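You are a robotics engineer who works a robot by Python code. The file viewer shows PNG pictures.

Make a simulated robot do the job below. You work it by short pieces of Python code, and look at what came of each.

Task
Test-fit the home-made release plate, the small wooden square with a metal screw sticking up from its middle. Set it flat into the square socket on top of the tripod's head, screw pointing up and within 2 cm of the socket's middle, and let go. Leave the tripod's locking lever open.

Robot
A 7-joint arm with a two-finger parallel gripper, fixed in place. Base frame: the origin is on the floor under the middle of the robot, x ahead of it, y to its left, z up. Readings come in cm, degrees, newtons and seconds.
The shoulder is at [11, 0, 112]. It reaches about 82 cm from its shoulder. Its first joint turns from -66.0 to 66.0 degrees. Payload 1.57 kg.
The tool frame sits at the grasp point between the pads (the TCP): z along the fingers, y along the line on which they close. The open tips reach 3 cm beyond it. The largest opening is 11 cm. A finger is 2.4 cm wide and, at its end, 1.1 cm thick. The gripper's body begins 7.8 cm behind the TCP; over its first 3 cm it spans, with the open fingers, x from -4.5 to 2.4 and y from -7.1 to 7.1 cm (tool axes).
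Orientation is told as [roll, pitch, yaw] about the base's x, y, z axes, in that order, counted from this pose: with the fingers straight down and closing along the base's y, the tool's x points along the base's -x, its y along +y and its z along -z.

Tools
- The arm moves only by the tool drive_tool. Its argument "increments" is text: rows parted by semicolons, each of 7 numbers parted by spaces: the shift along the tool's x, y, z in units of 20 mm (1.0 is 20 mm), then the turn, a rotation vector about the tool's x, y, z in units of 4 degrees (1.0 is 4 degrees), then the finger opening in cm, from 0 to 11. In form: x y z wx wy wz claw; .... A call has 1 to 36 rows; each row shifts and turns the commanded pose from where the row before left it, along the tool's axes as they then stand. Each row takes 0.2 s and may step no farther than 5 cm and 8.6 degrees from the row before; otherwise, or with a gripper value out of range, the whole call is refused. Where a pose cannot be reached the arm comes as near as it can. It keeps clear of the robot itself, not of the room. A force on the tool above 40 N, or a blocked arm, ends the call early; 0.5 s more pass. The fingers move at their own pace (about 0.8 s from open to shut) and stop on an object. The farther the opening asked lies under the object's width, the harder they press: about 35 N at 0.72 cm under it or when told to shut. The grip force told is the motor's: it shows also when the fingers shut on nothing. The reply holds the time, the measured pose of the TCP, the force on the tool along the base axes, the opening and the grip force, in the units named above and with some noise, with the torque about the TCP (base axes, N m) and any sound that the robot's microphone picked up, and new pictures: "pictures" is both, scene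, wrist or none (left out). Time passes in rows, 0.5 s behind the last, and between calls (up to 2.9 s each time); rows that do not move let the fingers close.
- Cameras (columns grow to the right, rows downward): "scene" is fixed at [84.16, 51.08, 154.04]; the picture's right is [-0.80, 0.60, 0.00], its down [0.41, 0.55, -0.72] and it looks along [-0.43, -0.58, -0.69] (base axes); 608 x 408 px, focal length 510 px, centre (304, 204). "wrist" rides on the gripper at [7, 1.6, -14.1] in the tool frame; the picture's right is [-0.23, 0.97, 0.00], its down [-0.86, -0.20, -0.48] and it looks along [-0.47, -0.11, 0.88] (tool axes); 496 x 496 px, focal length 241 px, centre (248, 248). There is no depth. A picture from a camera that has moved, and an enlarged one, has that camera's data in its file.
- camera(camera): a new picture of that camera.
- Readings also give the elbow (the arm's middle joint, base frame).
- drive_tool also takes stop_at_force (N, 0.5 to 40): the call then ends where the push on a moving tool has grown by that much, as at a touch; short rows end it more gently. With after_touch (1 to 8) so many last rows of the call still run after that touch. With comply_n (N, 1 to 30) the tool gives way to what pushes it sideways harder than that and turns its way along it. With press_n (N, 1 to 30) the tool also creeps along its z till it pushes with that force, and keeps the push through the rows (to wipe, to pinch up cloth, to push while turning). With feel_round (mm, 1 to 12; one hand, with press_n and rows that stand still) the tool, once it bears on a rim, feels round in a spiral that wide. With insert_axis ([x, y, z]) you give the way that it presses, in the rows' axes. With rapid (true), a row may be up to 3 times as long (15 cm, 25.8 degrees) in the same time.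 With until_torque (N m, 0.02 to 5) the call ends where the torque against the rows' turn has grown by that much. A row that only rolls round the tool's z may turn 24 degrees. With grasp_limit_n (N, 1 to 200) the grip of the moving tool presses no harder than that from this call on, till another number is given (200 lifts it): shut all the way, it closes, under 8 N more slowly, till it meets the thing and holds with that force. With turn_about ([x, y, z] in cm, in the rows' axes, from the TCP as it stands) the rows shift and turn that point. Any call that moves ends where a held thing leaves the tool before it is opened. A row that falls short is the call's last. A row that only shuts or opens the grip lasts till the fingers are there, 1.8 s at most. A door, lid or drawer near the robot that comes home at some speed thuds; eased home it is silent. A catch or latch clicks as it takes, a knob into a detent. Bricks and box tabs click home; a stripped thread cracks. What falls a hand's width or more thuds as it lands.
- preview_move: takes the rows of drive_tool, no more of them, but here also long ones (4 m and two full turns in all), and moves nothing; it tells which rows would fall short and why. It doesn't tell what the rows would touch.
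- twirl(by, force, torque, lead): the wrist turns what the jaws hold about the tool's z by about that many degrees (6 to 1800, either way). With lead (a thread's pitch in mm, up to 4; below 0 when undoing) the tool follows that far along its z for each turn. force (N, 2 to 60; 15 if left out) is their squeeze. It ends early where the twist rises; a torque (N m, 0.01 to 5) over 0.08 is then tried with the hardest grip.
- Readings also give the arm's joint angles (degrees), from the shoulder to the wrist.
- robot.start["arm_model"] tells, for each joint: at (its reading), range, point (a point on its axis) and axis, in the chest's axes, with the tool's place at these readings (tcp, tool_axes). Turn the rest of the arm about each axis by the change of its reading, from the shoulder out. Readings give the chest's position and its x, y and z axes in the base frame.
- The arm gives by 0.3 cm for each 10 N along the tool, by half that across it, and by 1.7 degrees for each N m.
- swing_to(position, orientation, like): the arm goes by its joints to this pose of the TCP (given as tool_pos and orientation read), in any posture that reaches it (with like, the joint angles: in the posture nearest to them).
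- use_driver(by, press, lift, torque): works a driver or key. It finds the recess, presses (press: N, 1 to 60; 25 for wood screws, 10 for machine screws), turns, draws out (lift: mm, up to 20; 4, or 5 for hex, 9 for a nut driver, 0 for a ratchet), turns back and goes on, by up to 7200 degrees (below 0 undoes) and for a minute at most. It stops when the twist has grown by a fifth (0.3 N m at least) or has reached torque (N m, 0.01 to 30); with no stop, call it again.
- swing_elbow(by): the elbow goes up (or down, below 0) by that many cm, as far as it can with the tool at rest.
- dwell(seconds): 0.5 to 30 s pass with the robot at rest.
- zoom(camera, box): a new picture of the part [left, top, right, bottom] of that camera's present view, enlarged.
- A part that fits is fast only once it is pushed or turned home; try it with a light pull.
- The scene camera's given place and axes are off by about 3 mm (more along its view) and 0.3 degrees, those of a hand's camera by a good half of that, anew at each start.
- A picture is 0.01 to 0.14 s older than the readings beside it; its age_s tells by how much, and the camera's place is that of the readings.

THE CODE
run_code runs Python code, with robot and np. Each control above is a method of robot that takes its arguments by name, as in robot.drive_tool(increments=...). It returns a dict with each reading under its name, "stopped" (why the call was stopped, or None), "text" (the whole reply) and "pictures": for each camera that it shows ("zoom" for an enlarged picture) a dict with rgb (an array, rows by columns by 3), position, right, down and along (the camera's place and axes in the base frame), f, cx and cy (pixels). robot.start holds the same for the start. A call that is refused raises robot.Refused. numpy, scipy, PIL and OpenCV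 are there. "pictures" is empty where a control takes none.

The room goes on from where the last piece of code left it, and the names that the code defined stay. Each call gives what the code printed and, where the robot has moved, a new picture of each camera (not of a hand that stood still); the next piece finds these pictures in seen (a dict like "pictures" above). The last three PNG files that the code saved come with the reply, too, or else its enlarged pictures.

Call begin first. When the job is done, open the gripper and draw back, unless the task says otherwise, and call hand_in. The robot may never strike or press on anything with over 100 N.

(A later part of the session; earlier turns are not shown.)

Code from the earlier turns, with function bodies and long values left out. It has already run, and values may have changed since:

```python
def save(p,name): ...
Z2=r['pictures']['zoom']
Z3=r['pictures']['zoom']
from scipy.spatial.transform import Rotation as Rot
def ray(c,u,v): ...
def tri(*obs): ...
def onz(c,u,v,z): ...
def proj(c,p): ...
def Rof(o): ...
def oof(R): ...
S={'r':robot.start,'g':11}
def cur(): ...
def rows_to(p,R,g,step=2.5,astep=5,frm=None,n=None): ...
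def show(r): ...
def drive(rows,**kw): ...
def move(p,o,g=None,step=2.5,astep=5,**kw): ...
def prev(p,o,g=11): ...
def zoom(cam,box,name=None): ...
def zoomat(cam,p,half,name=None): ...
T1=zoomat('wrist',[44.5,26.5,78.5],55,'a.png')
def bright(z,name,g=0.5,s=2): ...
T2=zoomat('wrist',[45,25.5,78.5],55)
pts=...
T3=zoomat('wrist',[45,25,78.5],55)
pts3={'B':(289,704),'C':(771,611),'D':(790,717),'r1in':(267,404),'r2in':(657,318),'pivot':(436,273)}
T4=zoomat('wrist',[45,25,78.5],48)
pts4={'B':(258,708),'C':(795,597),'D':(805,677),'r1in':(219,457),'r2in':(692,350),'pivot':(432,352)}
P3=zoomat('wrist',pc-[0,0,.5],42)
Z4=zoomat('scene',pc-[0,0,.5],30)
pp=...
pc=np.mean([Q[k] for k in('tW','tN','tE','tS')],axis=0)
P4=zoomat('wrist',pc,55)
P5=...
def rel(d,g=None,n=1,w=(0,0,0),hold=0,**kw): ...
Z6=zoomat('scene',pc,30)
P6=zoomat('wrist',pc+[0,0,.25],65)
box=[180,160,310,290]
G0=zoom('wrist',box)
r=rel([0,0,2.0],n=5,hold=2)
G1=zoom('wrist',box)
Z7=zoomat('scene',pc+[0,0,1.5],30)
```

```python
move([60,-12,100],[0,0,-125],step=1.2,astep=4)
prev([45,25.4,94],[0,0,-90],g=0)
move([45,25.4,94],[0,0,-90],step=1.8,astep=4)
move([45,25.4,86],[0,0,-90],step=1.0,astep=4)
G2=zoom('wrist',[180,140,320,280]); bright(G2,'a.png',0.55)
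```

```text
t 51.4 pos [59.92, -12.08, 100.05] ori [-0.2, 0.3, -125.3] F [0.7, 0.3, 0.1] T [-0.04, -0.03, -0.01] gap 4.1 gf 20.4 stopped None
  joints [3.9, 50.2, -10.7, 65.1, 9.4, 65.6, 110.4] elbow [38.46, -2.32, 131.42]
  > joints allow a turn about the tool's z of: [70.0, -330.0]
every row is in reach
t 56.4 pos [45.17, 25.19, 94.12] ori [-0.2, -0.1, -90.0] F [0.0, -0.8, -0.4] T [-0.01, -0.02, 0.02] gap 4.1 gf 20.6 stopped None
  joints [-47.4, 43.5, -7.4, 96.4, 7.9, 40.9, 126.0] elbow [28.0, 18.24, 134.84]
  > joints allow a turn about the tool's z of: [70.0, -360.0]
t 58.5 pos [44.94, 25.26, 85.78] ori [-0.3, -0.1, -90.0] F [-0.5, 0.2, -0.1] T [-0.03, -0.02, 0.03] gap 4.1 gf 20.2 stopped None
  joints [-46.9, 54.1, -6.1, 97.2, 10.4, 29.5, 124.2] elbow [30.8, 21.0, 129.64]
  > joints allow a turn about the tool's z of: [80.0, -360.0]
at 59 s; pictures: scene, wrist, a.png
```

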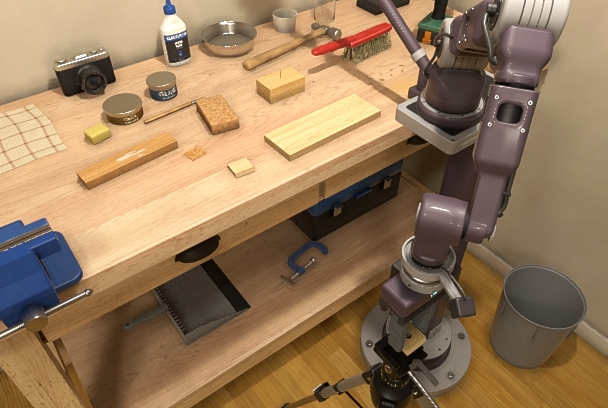

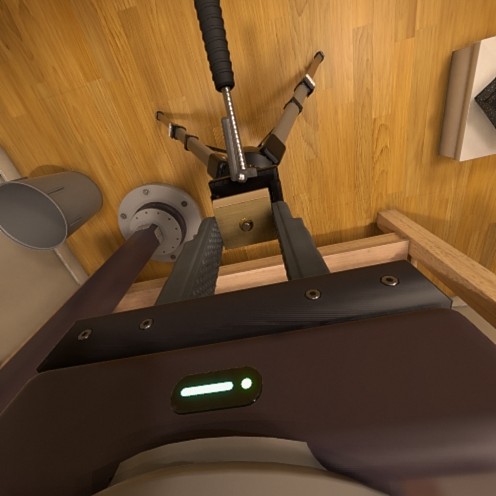

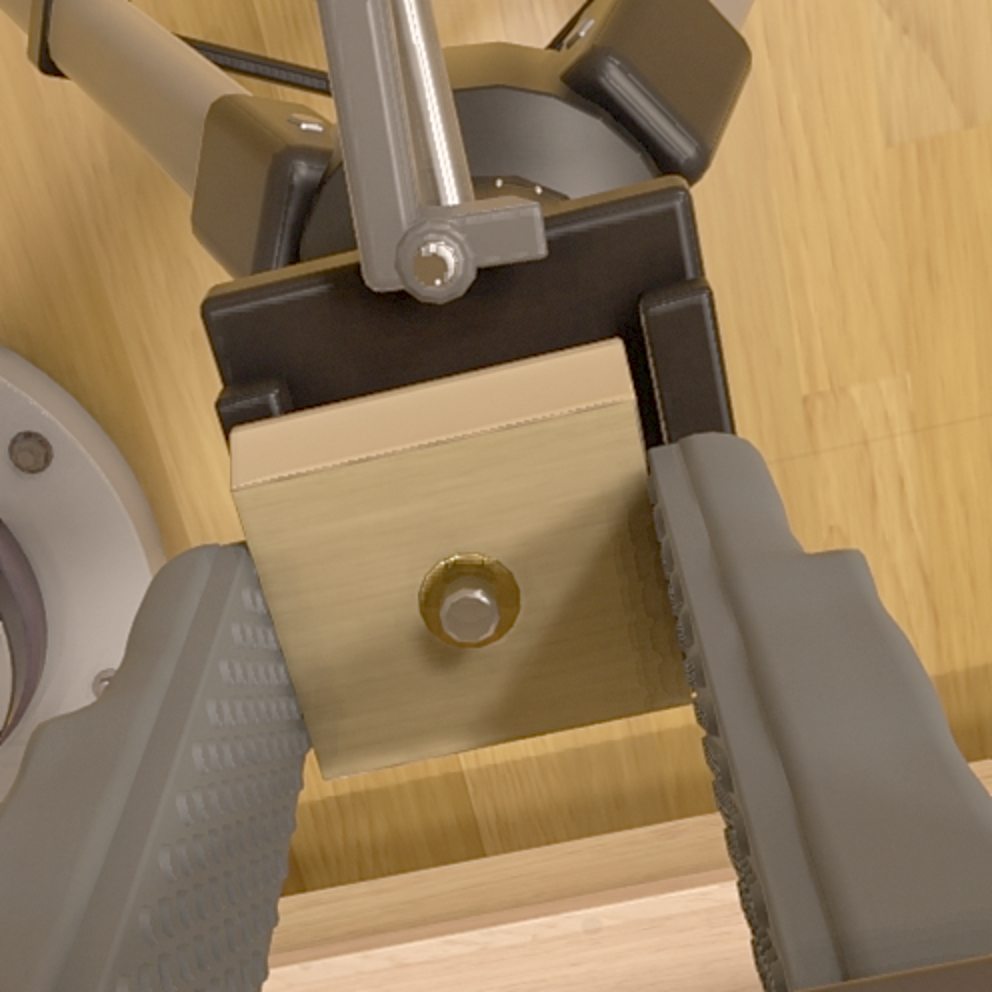

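```python
def meas(G,tz,plate,sock):
    for k,(u,v,dz) in plate.items(): print('plate',k,onz(G,u/2,v/2,tz-dz))
    for k,(u,v,z) in sock.items(): print('sock',k,onz(G,u/2,v/2,z))
plate={'b1':(231,428,3.76),'b2':(621,338,3.76),'t1':(232,489,2.82),'t2':(635,399,2.82),'t3':(695,705,2.82),'t4':(326,778,2.82)}
meas(G2,85.78,plate,{'pivot':(431,264,79.35),'pivot edge':(440,302,79.25),'lever corner':(385,292,79.15),'r1in':(279,402,78.94),'r2in':(648,311,78.94),'base1':(212,312,78.12),'base2':(683,193,78.12)})
print('T1 pivot edge',onz(T1,589/2,520/2,79.25),'lever',onz(T1,603/2,445/2,79.15),'cam',onz(T1,632/2,630/2,79.15))
print('T2 pivot edge',onz(T2,523/2,748/2,79.25),onz(T2,535/2,738/2,78.15),'lever',onz(T2,600/2,757/2,79.15))
print('T3 pivot edge',onz(T3,445/2,312/2,79.25),'B',onz(T3,289/2,704/2,79.13),onz(T3,771/2,611/2,79.13))
Z8=zoomat('scene',[45,25.4,80.5],35);bright(Z8,'b.png',0.6)
```

```text
plate b1 [42.57 27.52 82.02]
plate b2 [46.86 27.52 82.02]
plate t1 [42.59 27.15 82.96]
plate t2 [46.87 27.14 82.96]
plate t3 [46.87 23.56 82.96]
plate t4 [42.61 23.59 82.96]
sock pivot [44.87 28.16 79.35]
sock pivot edge [44.86 27.68 79.25]
sock lever corner [44.23 27.93 79.15]
sock r1in [42.56 26.86 78.94]
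sock r2in [47.29 26.93 78.94]
sock base1 [41.91 27.96 78.12]
sock base2 [48.   28.04 78.12]
T1 pivot edge [44.93 27.43 79.25] lever [44.23 27.73 79.15] cam [46.17 27.71 79.15]
T2 pivot edge [44.99 27.62 79.25] [45.15 27.63 78.15] lever [44.26 27.86 79.15]
T3 pivot edge [44.91 27.64 79.25] B [41.96 23.22 79.13] [47.89 23.2  79.13]
at 59 s; pictures: b.png
```

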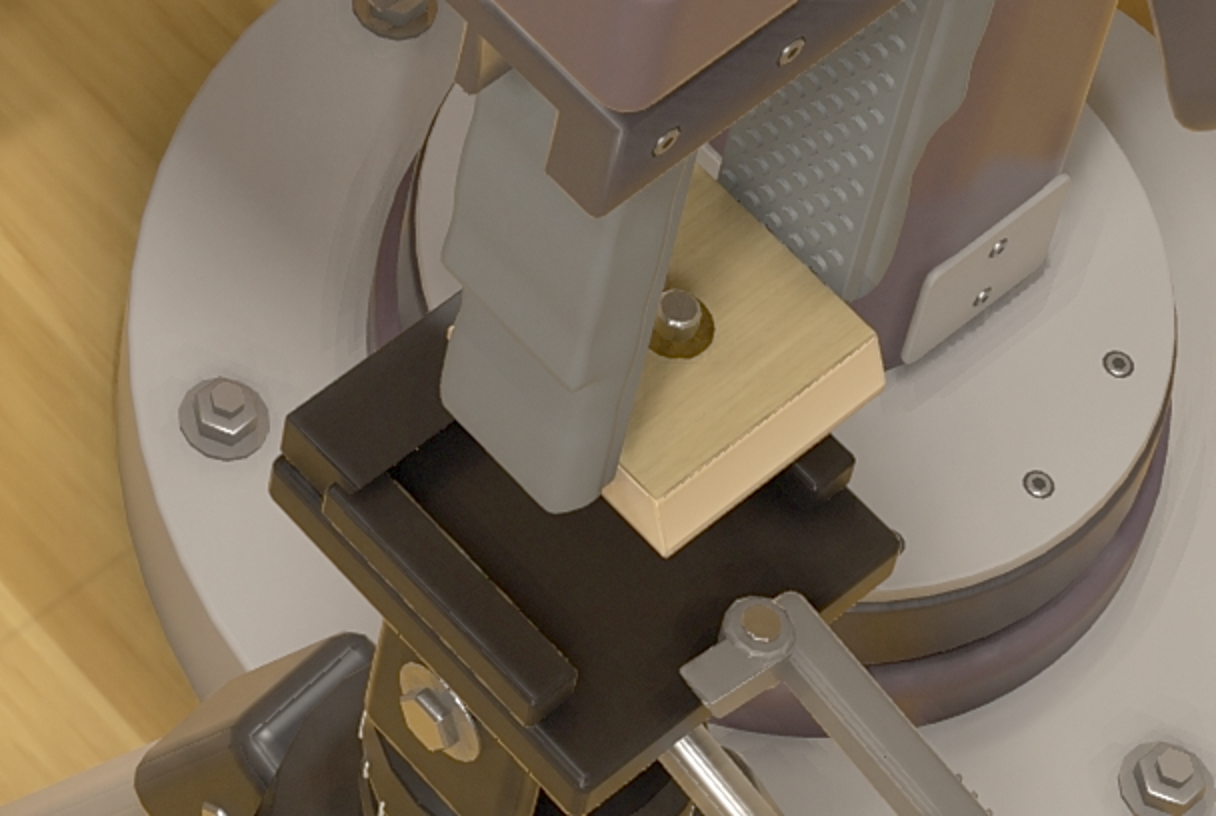

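```python
print('b2',tri((G2,621/2,338/2),(Z8,667/2,557/2)),'t2',tri((G2,635/2,399/2),(Z8,662/2,499/2)))
print('b1',tri((G2,231/2,428/2),(Z8,886/2,383/2)),'t1',tri((G2,232/2,489/2),(Z8,878/2,335/2)))
print('pivot',tri((G2,431/2,264/2),(Z8,760/2,622/2)),'r2in',tri((G2,648/2,311/2),(Z8,574/2,672/2)))
r=rel([0.19,0.04,-2.15],n=8,w=(0.3,0.1,0),hold=4,stop_at_force=3)
G3=zoom('wrist',[190,160,300,270]); bright(G3,'a.png',0.55)
Z9=zoomat('scene',[45,25.4,79.5],34);bright(Z9,'b.png',0.55)
```

```text
b2 (array([46.84, 27.75, 82.25]), [0.162, 0.162]) t2 (array([46.85, 27.45, 83.37]), [0.176, 0.176])
b1 (array([42.64, 27.75, 82.39]), [0.126, 0.126]) t1 (array([42.66, 27.41, 83.25]), [0.163, 0.163])
pivot (array([44.81, 28.2 , 78.93]), [0.128, 0.128]) r2in (array([47.28, 27.05, 78.68]), [0.192, 0.192])
t 61.1 pos [45.22, 25.55, 83.83] ori [0.1, 0.4, -90.0] F [0.2, 0.9, 0.0] T [-0.01, 0.02, 0.03] gap 4.1 gf 20.5 stopped None
  joints [-46.3, 57.2, -5.6, 95.9, 10.8, 27.2, 123.6] elbow [31.57, 21.27, 128.13]
  > mean force: [-0.03, 0.25, -0.35]
  > joints allow a turn about the tool's z of: [80.0, -360.0]
at 61 s; pictures: scene, wrist, a.png, b.png
```

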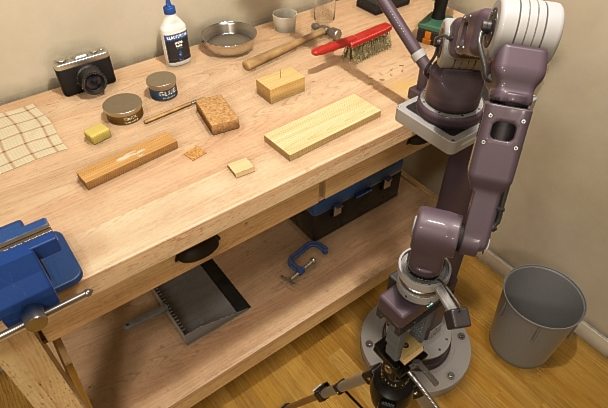

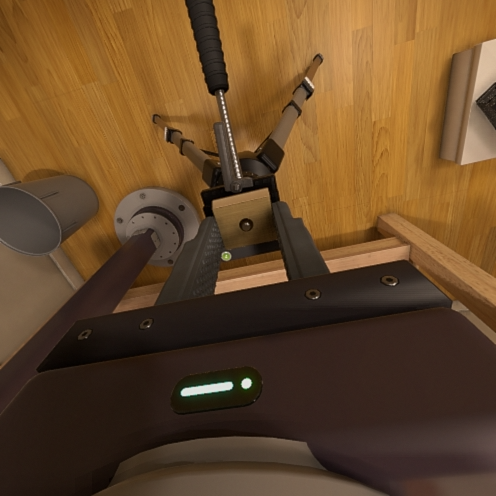

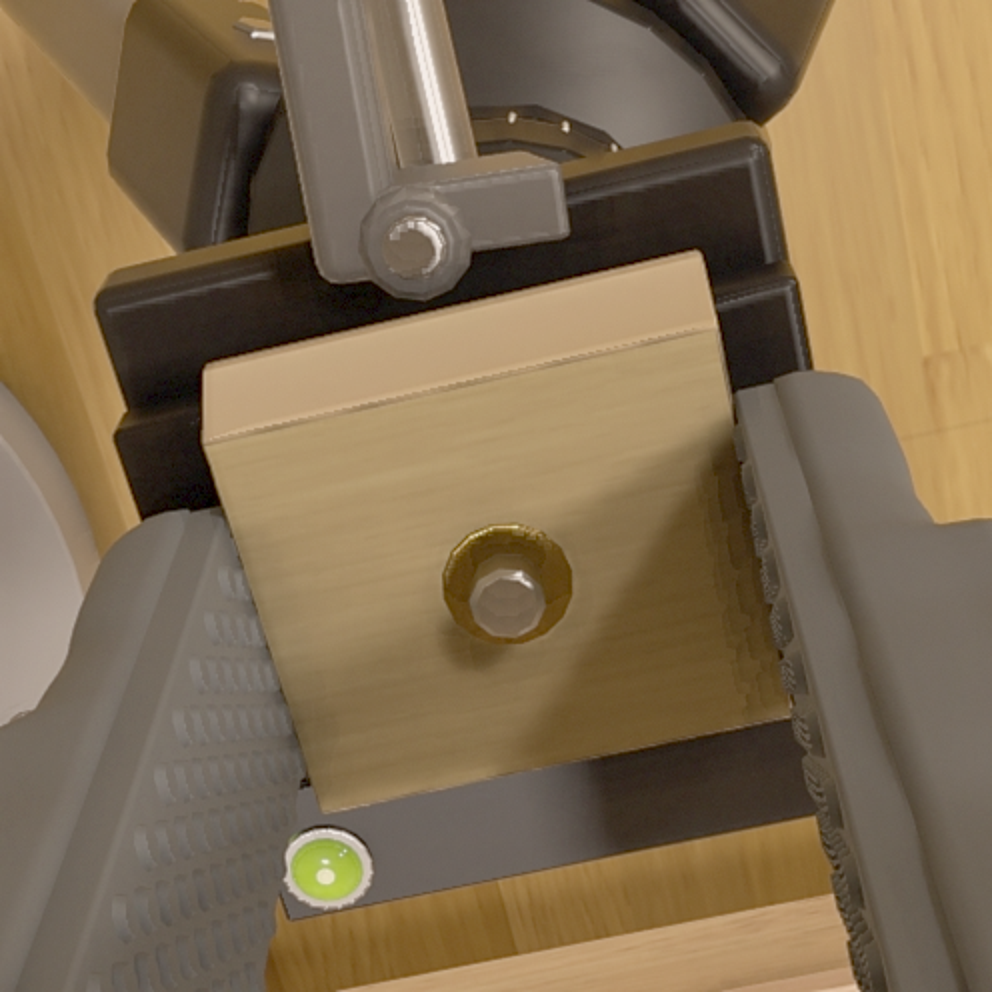

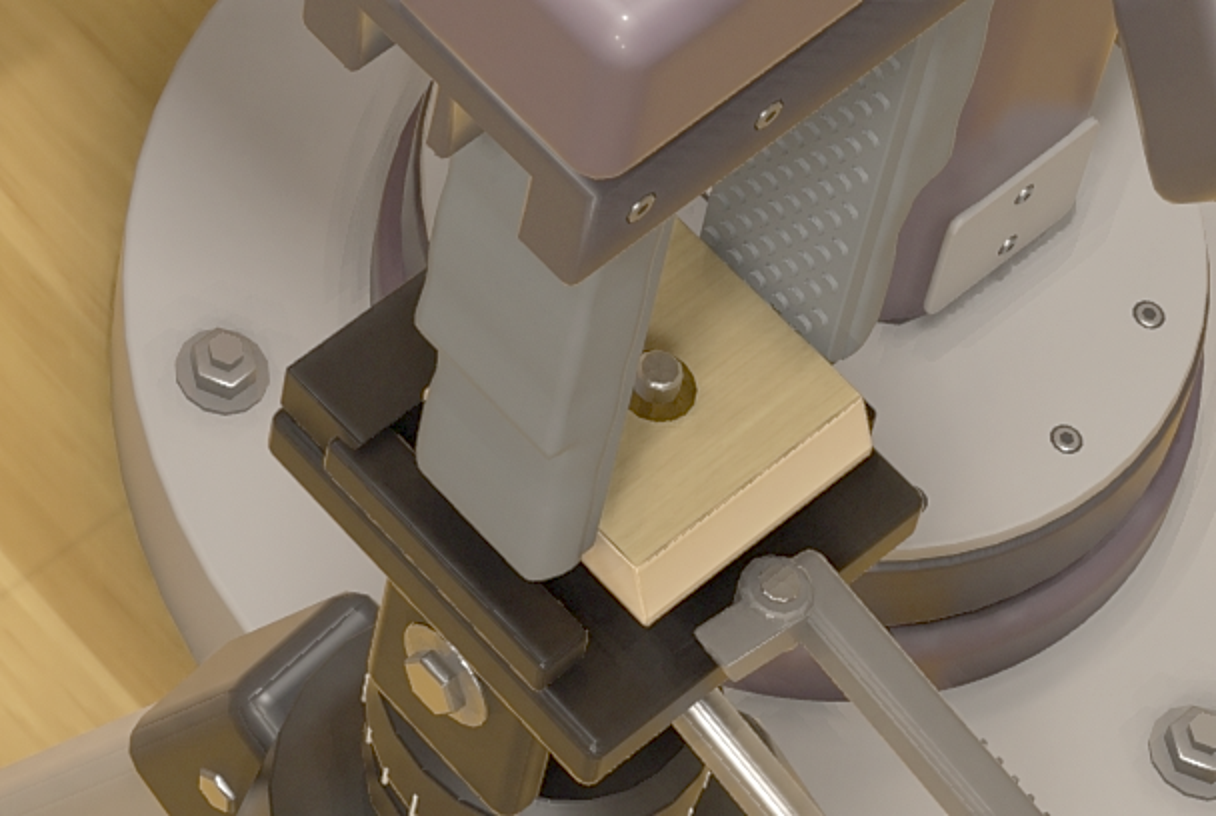

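```python
from scipy.optimize import least_squares
obs=[] # (pic, kind, name, u, v, handpic)
def add(pic,kind,d,hand=None,s=2):
    for k,(u,v) in d.items(): obs.append((pic,kind,k,u/s,v/s,hand))
sk=['B','C','D','r1in','r2in','pivot']
add(T1,'w',{k:pts[k][0] for k in sk}|{'A':(13,364),'level':(73,410)})
add(T2,'w',{k:pts[k][1] for k in sk})
add(T3,'w',pts3|{'A':(316,807),'level':(349,767)})
add(T4,'w',pts4|{'A':(290,779),'level':(328,755)})
add(G2,'w',{'pivot':(431,264),'r1in':(279,402),'r2in':(648,311)})
add(G3,'w',{'pivot':(413,247),'A':(289,919),'level':(326,872)})
add(Z8,'s',{'D':(286,421),'C':(354,490),'r2in':(574,672),'pivot':(760,622)})
add(Z9,'s',{'D':(287,371),'C':(358,443),'r2in':(583,632),'pivot':(779,578)})
add(Z2,'s',{'level':(286,77),'pivot':(348,215)},s=1)
add(Z3,'w',{'level':(162,230),'pivot':(313,257)},s=1)
add(P3,'w',{k:v[1] for k,v in pp.items() if k!='screw'});add(Z4,'s',{k:v[0] for k,v in pp.items() if k!='screw'})
add(P4,'w',dict(tN=(239,395),tE=(653,296),tS=(716,625),tW=(330,710),bN=(236,337),bE=(640,240)))
add(P5,'w',dict(tN=(254,388),tE=(668,294),tS=(729,614),tW=(347,693),bN=(252,327),bE=(656,235)))
add(P6,'w',dict(tN=(235,379),tE=(668,283),tS=(729,609),tW=(332,690),bN=(233,315),bE=(653,220)))
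add(G1,'w',dict(hb1=(250,311),hb2=(667,215),ht1=(251,375),ht2=(683,279),ht3=(745,604),ht4=(348,686)),G1)
add(G3,'w',dict(hb1=(203,368),hb2=(699,251),ht1=(204,443),ht2=(718,328),ht3=(793,716),ht4=(322,811)),G3)
add(Z7,'s',dict(hb2=(418,552),ht2=(411,481),ht1=(725,497),hb1=(729,569),ht3=(488,300)),G1)
add(Z8,'s',dict(hb2=(667,557),ht2=(662,499),hb1=(886,383),ht1=(878,335)),G2)
add(Z9,'s',dict(hb2=(648,625),ht2=(640,566),hb1=(872,446),ht1=(864,398)),G3)
def cR(c): return np.array([c['right'],c['down'],c['along']]).T
names=sorted({o[2] for o in obs})
init={}
for n in names:
    if n[0]=='h':
        o=[o for o in obs if o[2]==n and o[0] is G1][0]
        P=onz(G1,o[3],o[4],93.54-(3.7 if n[1]=='b' else 2.75));init[n]=cR(G1).T@(P-G1['position'])
    else: init[n]=tri(*[(o[0],o[3],o[4]) for o in obs if o[2]==n])[0]
pics=[]
for o in obs:
    if o[1]=='w' and not any(o[0] is q for q in pics): pics.append(o[0])
pi=lambda c:[i for i,q in enumerate(pics) if q is c][0]
def unpack(x): return x[:6],x[6:12],dict(zip(names,x[12:12+3*len(names)].reshape(-1,3))),x[12+3*len(names):].reshape(-1,6)
def handpose(c,e):
    k=e[pi(c)];return c['position']+k[:3],cR(c)@Rot.from_rotvec(np.radians(k[3:])).as_matrix()
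def res(x):
    dw,ds,X,e=unpack(x);out=[]
    for c,kind,n,u,v,h in obs:
        d=dw if kind=='w' else ds
        p0,Rn=handpose(c,e) if kind=='w' else (c['position'],cR(c))
        Rc=Rn@Rot.from_rotvec(np.radians(d[3:])).as_matrix();pc_=p0+Rn@d[:3]
        if h is None:P=X[n]
        else: hp,hR=handpose(h,e);P=hp+hR@X[n]
        q=Rc.T@(P-pc_)
        out+=[(c['cx']+c['f']*q[0]/q[2]-u)/1.3,(c['cy']+c['f']*q[1]/q[2]-v)/1.3]
    out+=list(dw[:3]/.17)+list(dw[3:]/.17)+list(ds[:3]/[.3,.3,.6])+list(ds[3:]/.3)
    out+=list((e/[.02,.02,.02,.04,.04,.04]).ravel())
    out+=[(X[k][2]-88.02)/.06 for k in('bN','bE','bW')]
    for a,b in(('hb1','hb2'),('ht1','ht2'),('ht2','ht3'),('ht1','hb1'),('ht1','ht4')):
        m={'hb1':'bN','hb2':'bE','ht1':'tN','ht2':'tE','ht3':'tS','ht4':'tW'}
        out.append((np.linalg.norm(X[a]-X[b])-np.linalg.norm(X[m[a]]-X[m[b]]))/.02)
    return np.array(out)
x0=np.r_[np.zeros(12),np.concatenate([init[n] for n in names]),np.zeros(6*len(pics))]
sol=least_squares(res,x0,loss='soft_l1')
dw,ds,X,e=unpack(sol.x);print('rms',np.sqrt(np.mean(sol.fun[:2*len(obs)]**2)),dw,ds)
hp,hR=handpose(G3,e)
for n in names: print(n,hp+hR@X[n] if n[0]=='h' else X[n])
def fix(c,kind='w'):
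    d=dw if kind=='w' else ds
    Rn=cR(c);Rc=Rn@Rot.from_rotvec(np.radians(d[3:])).as_matrix()
    return dict(c,position=c['position']+Rn@d[:3],right=Rc[:,0],down=Rc[:,1],along=Rc[:,2])
print('pivot edge',onz(fix(G3),425/2,299/2,X['pivot'][2]-.12),onz(fix(T1),589/2,520/2,X['pivot'][2]-.12),onz(fix(T2),523/2,748/2,X['pivot'][2]-.12))
```

```text
rms 0.5186272583439009 [ 0.04 -0.04  0.04  0.02  0.14 -0.03] [-0.18 -0.    0.57  0.08  0.05  0.08]
A [42.02 21.74 79.05]
B [42.03 23.15 79.05]
C [47.96 23.16 79.07]
D [47.96 21.74 79.07]
bE [ 67.56 -16.68  88.06]
bN [ 64.44 -13.9   88.04]
bW [ 61.66 -17.02  88.  ]
hb1 [43.14 27.78 80.37]
hb2 [47.32 27.78 80.29]
ht1 [43.17 27.44 81.27]
ht2 [47.31 27.43 81.29]
ht3 [47.32 23.97 81.26]
ht4 [43.17 23.98 81.24]
level [42.58 22.29 79.24]
pivot [44.98 28.09 79.28]
r1in [42.64 26.92 78.87]
r2in [47.34 26.93 78.85]
tE [ 67.31 -16.92  88.98]
tN [ 64.21 -14.17  88.94]
tS [ 65.02 -19.51  88.97]
tW [ 61.92 -16.76  88.95]
pivot edge [44.93 27.55 79.16] [44.92 27.53 79.16] [44.93 27.61 79.16]
at 61 s; pictures: none, as the robot has not moved
```

```python
TG=np.array([44.97,25.21,83.1])
r=rel(TG-cur()[0],n=4,w=(-0.35,0,0),hold=4,stop_at_force=2.5)
for i in range(5):
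    d=TG-cur()[0]
    if np.abs(d[:2]).max()<0.045: break
    r=rel([d[0]*.7,d[1]*.7,0],n=2,hold=4)
G4=zoom('wrist',[190,160,300,270]); bright(G4,'a.png',0.55)
Z10=zoomat('scene',[45,25.4,79.5],34);bright(Z10,'b.png',0.55)
```

```text
t 62.9 pos [44.96, 25.12, 83.15] ori [-0.3, -0.1, -90.1] F [0.6, -0.2, -0.4] T [-0.01, -0.01, 0.01] gap 4.1 gf 20.6 stopped None
  joints [-46.2, 58.1, -5.6, 96.4, 11.0, 26.4, 123.4] elbow [32.09, 21.47, 127.44]
  > mean force: [-0.1, -0.01, -0.3]
  > joints allow a turn about the tool's z of: [80.0, -360.0]
t 64.2 pos [44.98, 25.22, 83.1] ori [-0.3, -0.1, -90.1] F [0.5, 0.8, 0.6] T [0.01, -0.02, -0.02] gap 4.1 gf 20.6 stopped None
  joints [-46.3, 58.1, -5.6, 96.3, 11.0, 26.6, 123.5] elbow [32.09, 21.47, 127.44]
  > mean force: [-0.01, -0.24, -0.12]
  > joints allow a turn about the tool's z of: [80.0, -360.0]
at 64 s; pictures: scene, wrist, a.png, b.png
```

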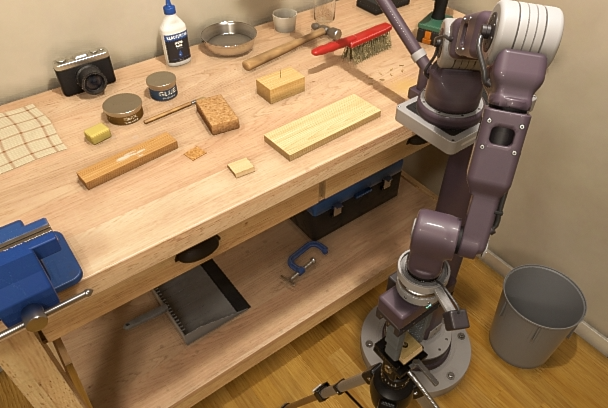

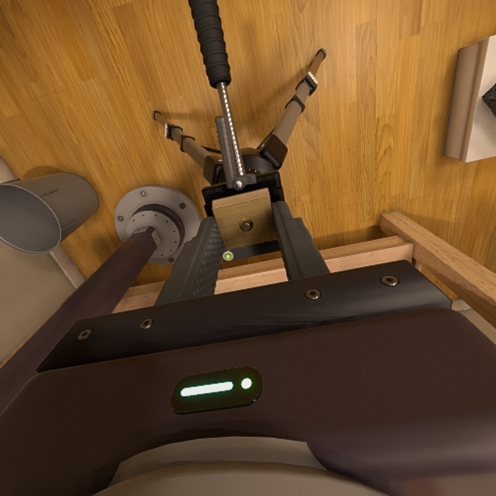

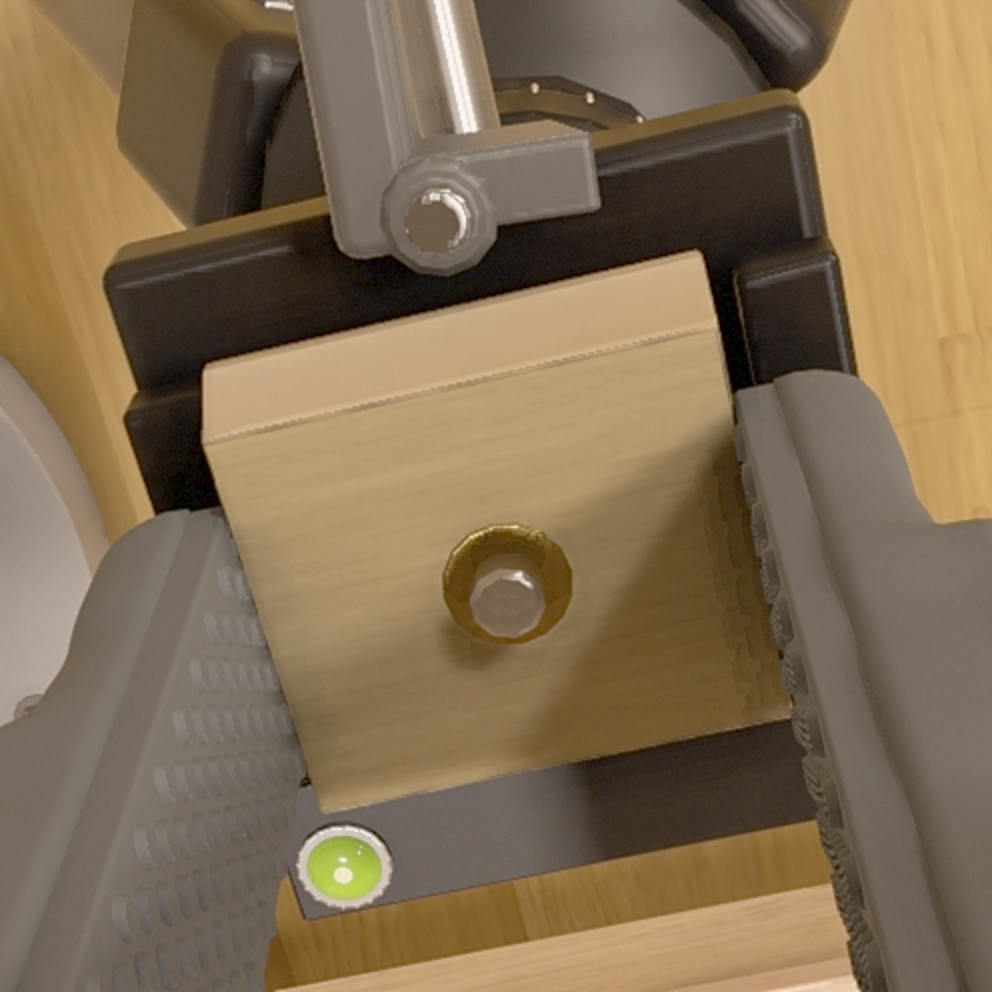

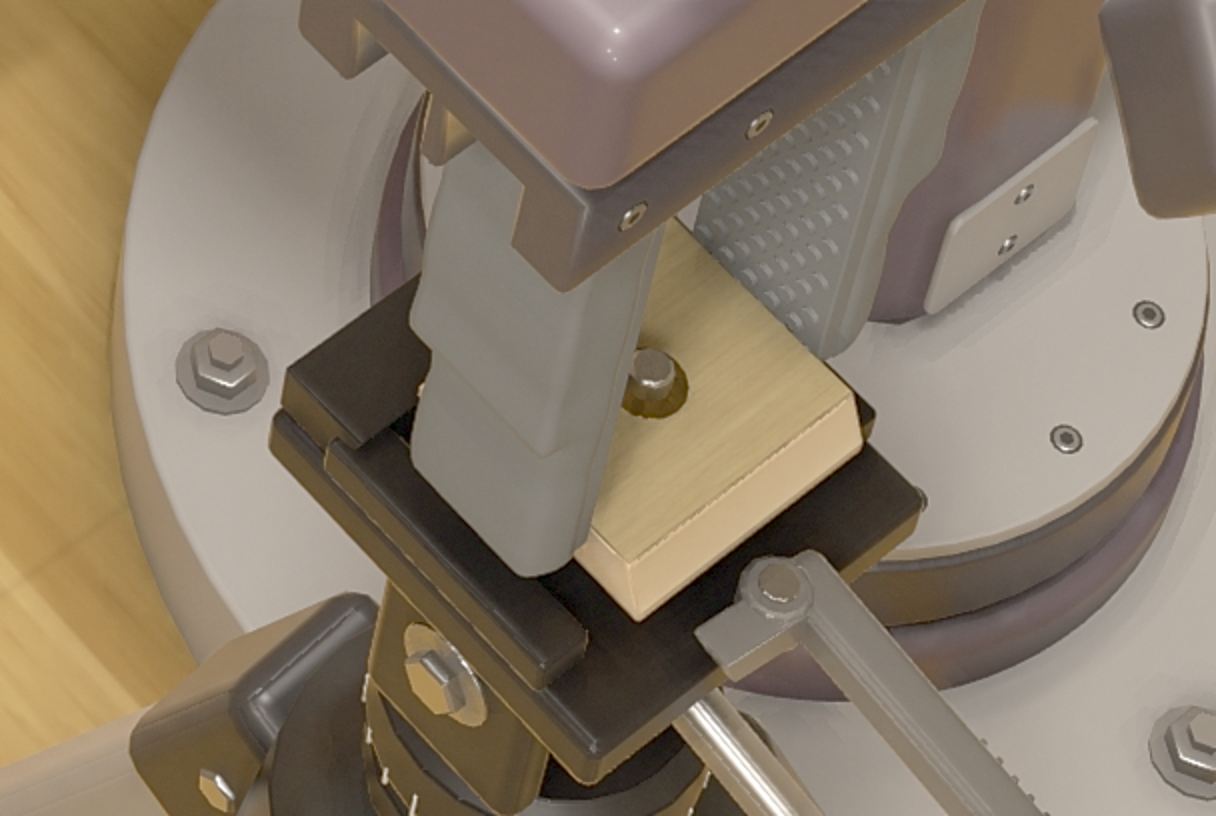

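```python
f4=fix(G4)
print('pivot edge',onz(f4,447/2,275/2,79.16),'A',onz(f4,305/2,919/2,79.05),'r2in',onz(f4,742/2,282/2,78.85))
for n in('hb1','hb2','ht3','ht4'): print(n,G4['position']+cR(G4)@X[n])
TG=np.array([44.97,25.25])
for i in range(4):
    d=TG-cur()[0][:2]
    r=rel([d[0]*.5,d[1]*.5,-0.22],n=4,hold=3,stop_at_force=2.2)
    if r['stopped']: break
G5=zoom('wrist',[190,160,300,270]); bright(G5,'a.png',0.55)
Z11=zoomat('scene',[45,25.4,79.5],34);bright(Z11,'b.png',0.55)
```

```text
pivot edge [45.03 27.6  79.16] A [42.11 21.71 79.05] r2in [47.43 26.9  78.85]
hb1 [42.94 27.44 79.7 ]
hb2 [47.11 27.44 79.59]
ht3 [47.11 23.64 80.58]
ht4 [42.96 23.65 80.6 ]
t 65.8 pos [45.05, 25.35, 82.86] ori [-0.3, -0.1, -90.1] F [0.0, 0.3, -0.9] T [0.03, -0.01, 0.03] gap 4.1 gf 20.7 stopped None
  joints [-46.4, 58.6, -5.6, 95.9, 11.1, 26.4, 123.5] elbow [31.99, 21.44, 127.23]
  > mean force: [0.14, -0.09, -0.18]
  > joints allow a turn about the tool's z of: [80.0, -360.0]
t 67.4 pos [44.81, 25.24, 82.73] ori [-0.3, -0.1, -90.1] F [-0.1, -0.3, 0.0] T [-0.01, -0.04, -0.01] gap 4.1 gf 20.5 stopped None
  joints [-46.5, 58.6, -5.6, 96.4, 11.3, 25.9, 123.4] elbow [31.74, 21.55, 127.08]
  > mean force: [-0.24, -0.33, -0.28]
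  > joints allow a turn about the tool's z of: [80.0, -360.0]
t 69.0 pos [44.95, 25.34, 82.52] ori [-0.3, -0.1, -90.1] F [0.6, -0.5, -0.8] T [0.02, 0.01, 0.02] gap 4.1 gf 20.7 stopped None
  joints [-46.3, 59.1, -5.5, 96.0, 11.2, 25.8, 123.3] elbow [32.16, 21.82, 127.17]
  > mean force: [0.08, 0.12, -0.3]
  > joints allow a turn about the tool's z of: [80.0, -360.0]
t 70.6 pos [45.07, 25.28, 82.13] ori [-0.3, -0.1, -90.1] F [-0.5, 0.2, 0.7] T [-0.02, -0.02, 0.02] gap 4.1 gf 20.8 stopped None
  joints [-46.1, 59.7, -5.5, 95.6, 11.3, 25.6, 123.2] elbow [32.37, 21.93, 127.12]
  > mean force: [0.02, -0.37, -0.47]
  > joints allow a turn about the tool's z of: [80.0, -360.0]
at 71 s; pictures: scene, wrist, a.png, b.png
```

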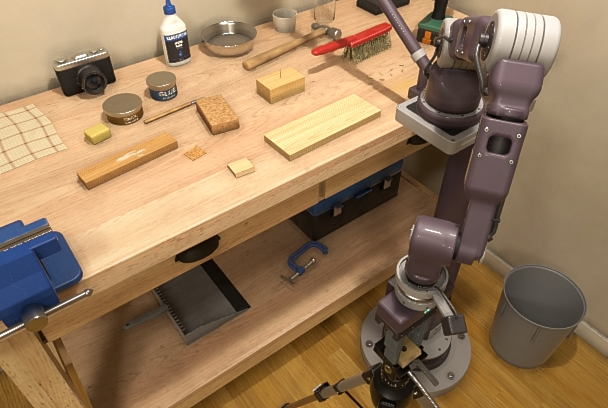

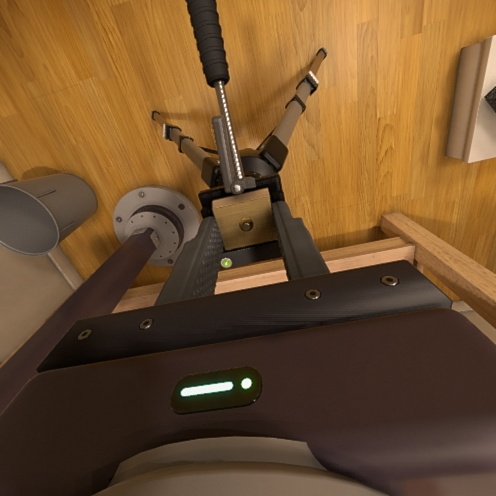

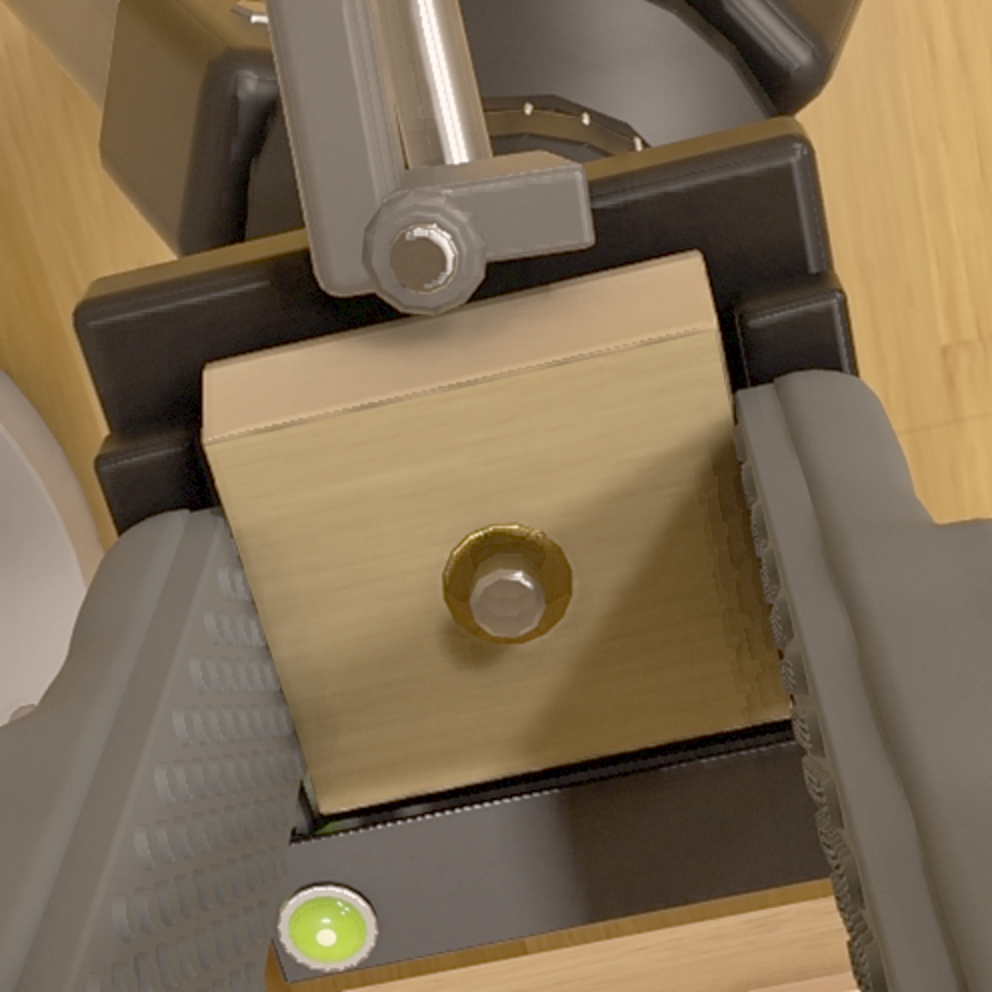

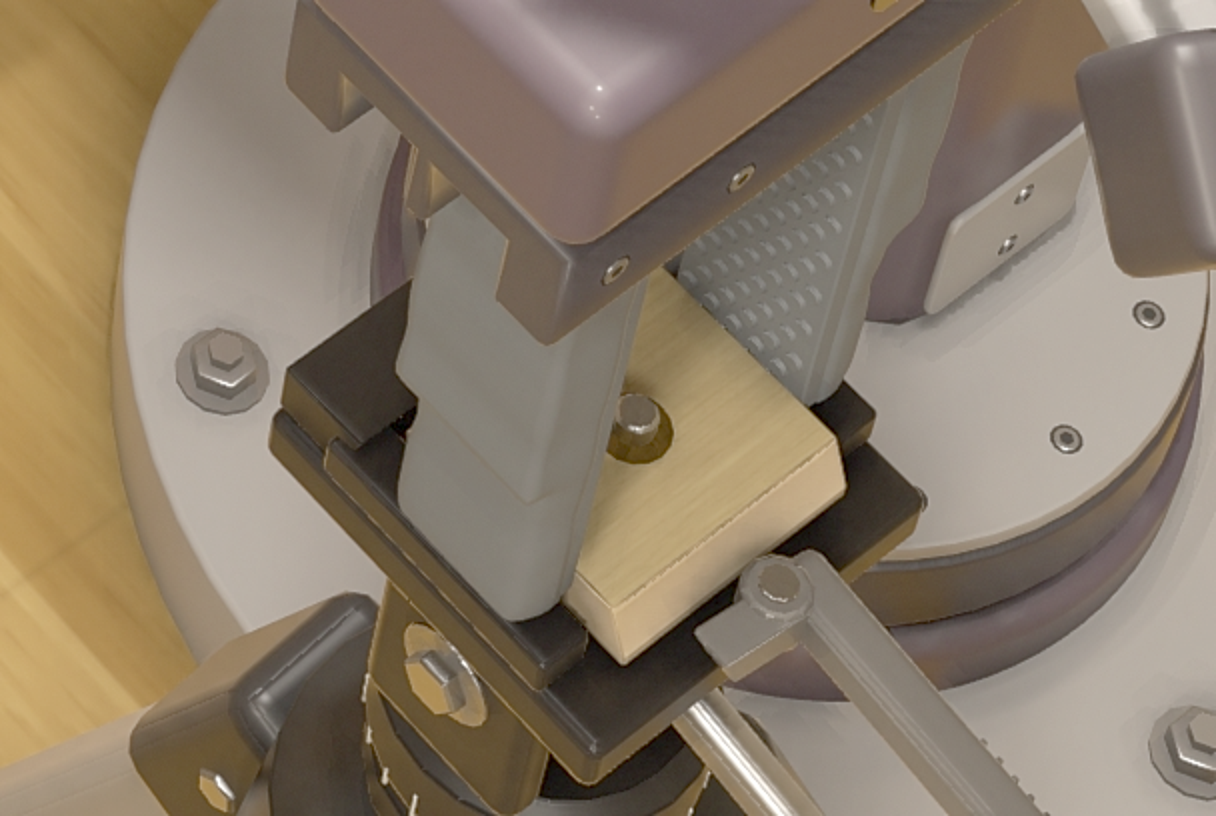

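```python
r=rel([-0.06,-0.14,-0.1],n=4,hold=3,stop_at_force=2.2)
if not r['stopped']:
    r=rel([0,0,-0.45],n=12,stop_at_force=2.2)
r=robot.dwell(seconds=1);S['r']=r;show(r)
G6=zoom('wrist',[190,160,300,270]); bright(G6,'a.png',0.55)
Z12=zoomat('scene',[45,25.4,79.5],34);bright(Z12,'b.png',0.55)
```

```text
t 72.2 pos [45.04, 25.08, 81.98] ori [-0.3, -0.1, -90.1] F [-0.2, 0.7, 0.5] T [-0.02, 0.01, -0.02] gap 4.1 gf 20.9 stopped None
  joints [-46.1, 59.6, -5.4, 96.0, 11.3, 25.3, 123.1] elbow [32.37, 21.93, 127.12]
  > mean force: [-0.13, -0.18, -0.38]
  > joints allow a turn about the tool's z of: [80.0, -360.0]
t 73.9 pos [44.95, 25.08, 81.89] ori [-0.3, -0.1, -90.1] F [0.0, -0.5, -0.4] T [0.01, 0.0, 0.03] gap 4.1 gf 20.9 stopped stopped in row 6: the force on the tool changed by as much as was asked; the commanded pose now lies on the row's line, as far along as the tool got
  joints [-46.0, 59.7, -5.4, 96.2, 11.4, 25.0, 123.0] elbow [32.48, 21.85, 126.91]
  > joints allow a turn about the tool's z of: [80.0, -360.0]
  > stopped in row 6: the force on the tool changed by as much as was asked; the commanded pose now lies on the row's line, as far along as the tool got
t 74.9 pos [44.95, 25.09, 81.89] ori [-0.3, -0.1, -90.1] F [0.3, 0.5, 0.0] T [0.02, 0.02, 0.0] gap 4.1 gf 20.3 stopped None
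  joints [-46.0, 59.7, -5.4, 96.2, 11.4, 24.9, 123.0] elbow [32.48, 21.85, 126.91]
  > mean force: [0.08, 0.38, 0.19]
at 75 s; pictures: scene, wrist, a.png, b.png
```

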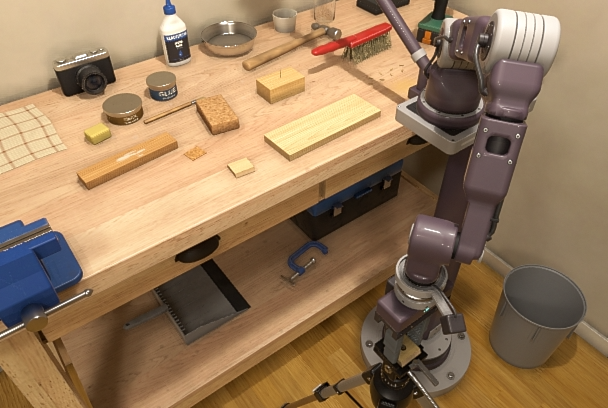

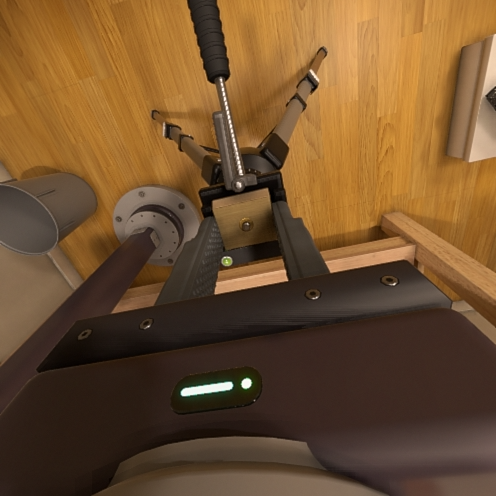

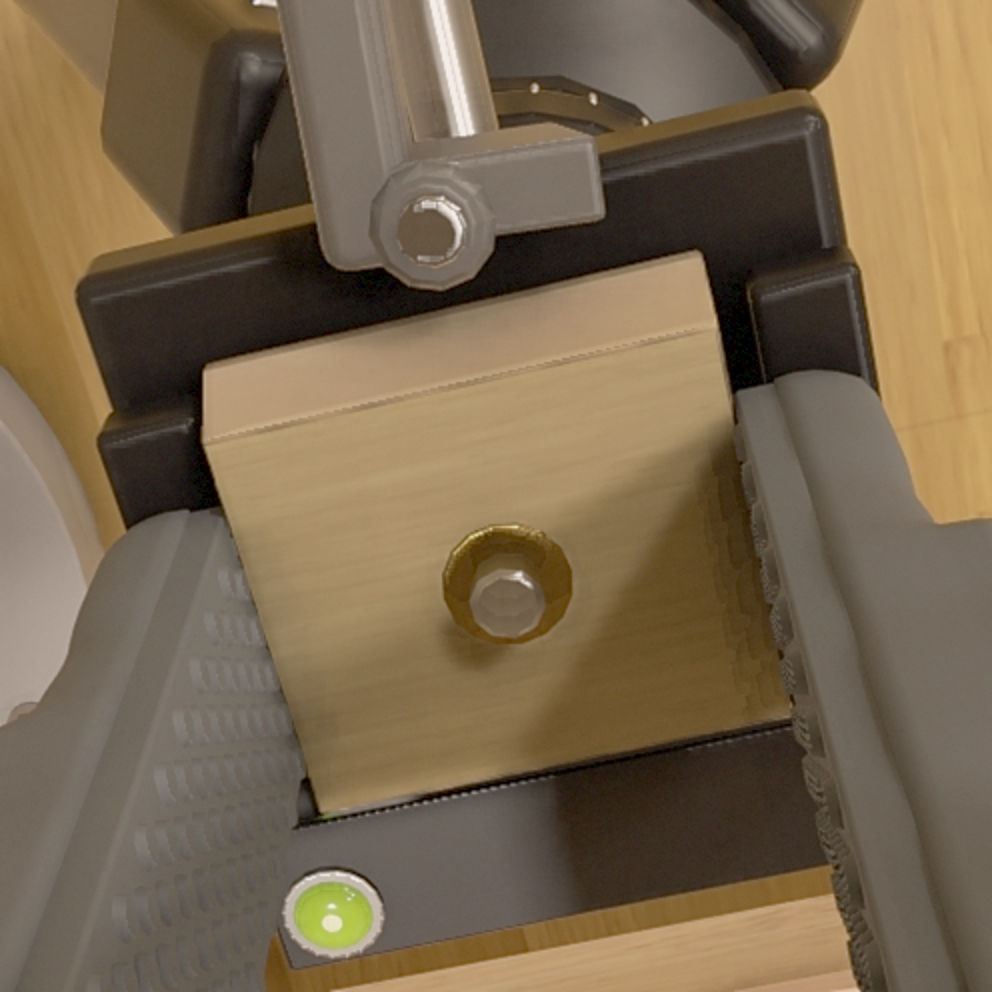

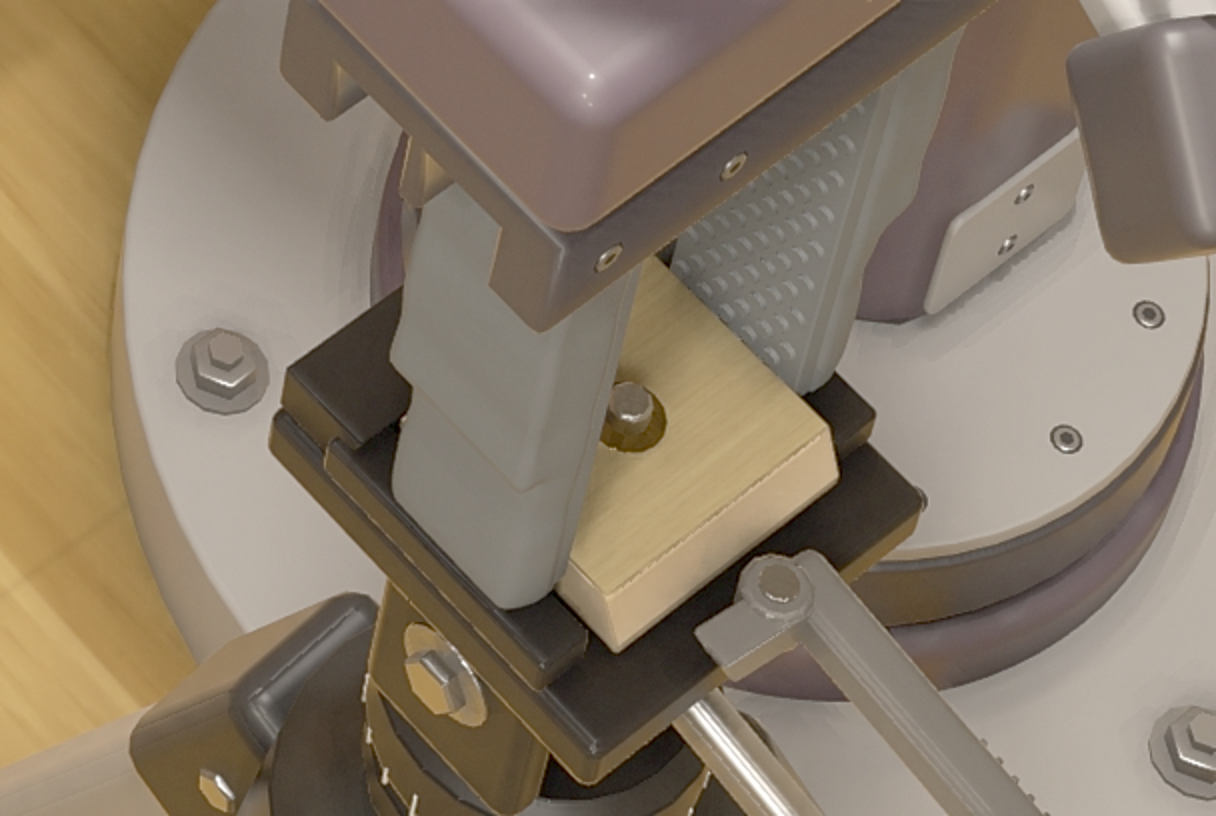

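```python
r=rel([0,0,0],g=4.9,n=1,hold=6)
G7=zoom('wrist',[190,160,300,270]); bright(G7,'a.png',0.55)
Z13=zoomat('scene',[45,25.4,79.5],34);bright(Z13,'b.png',0.55)
```

```text
t 76.8 pos [44.95, 25.09, 81.9] ori [-0.3, -0.1, -90.1] F [-0.6, 0.3, 0.2] T [0.03, 0.01, -0.02] gap 4.88 gf 0.1 stopped None
  joints [-46.0, 59.7, -5.4, 96.2, 11.4, 24.9, 123.0] elbow [32.48, 21.85, 126.91]
  > mean force: [-0.09, -0.06, 0.27]
  > joints allow a turn about the tool's z of: [80.0, -360.0]
at 77 s; pictures: scene, wrist, a.png, b.png
```

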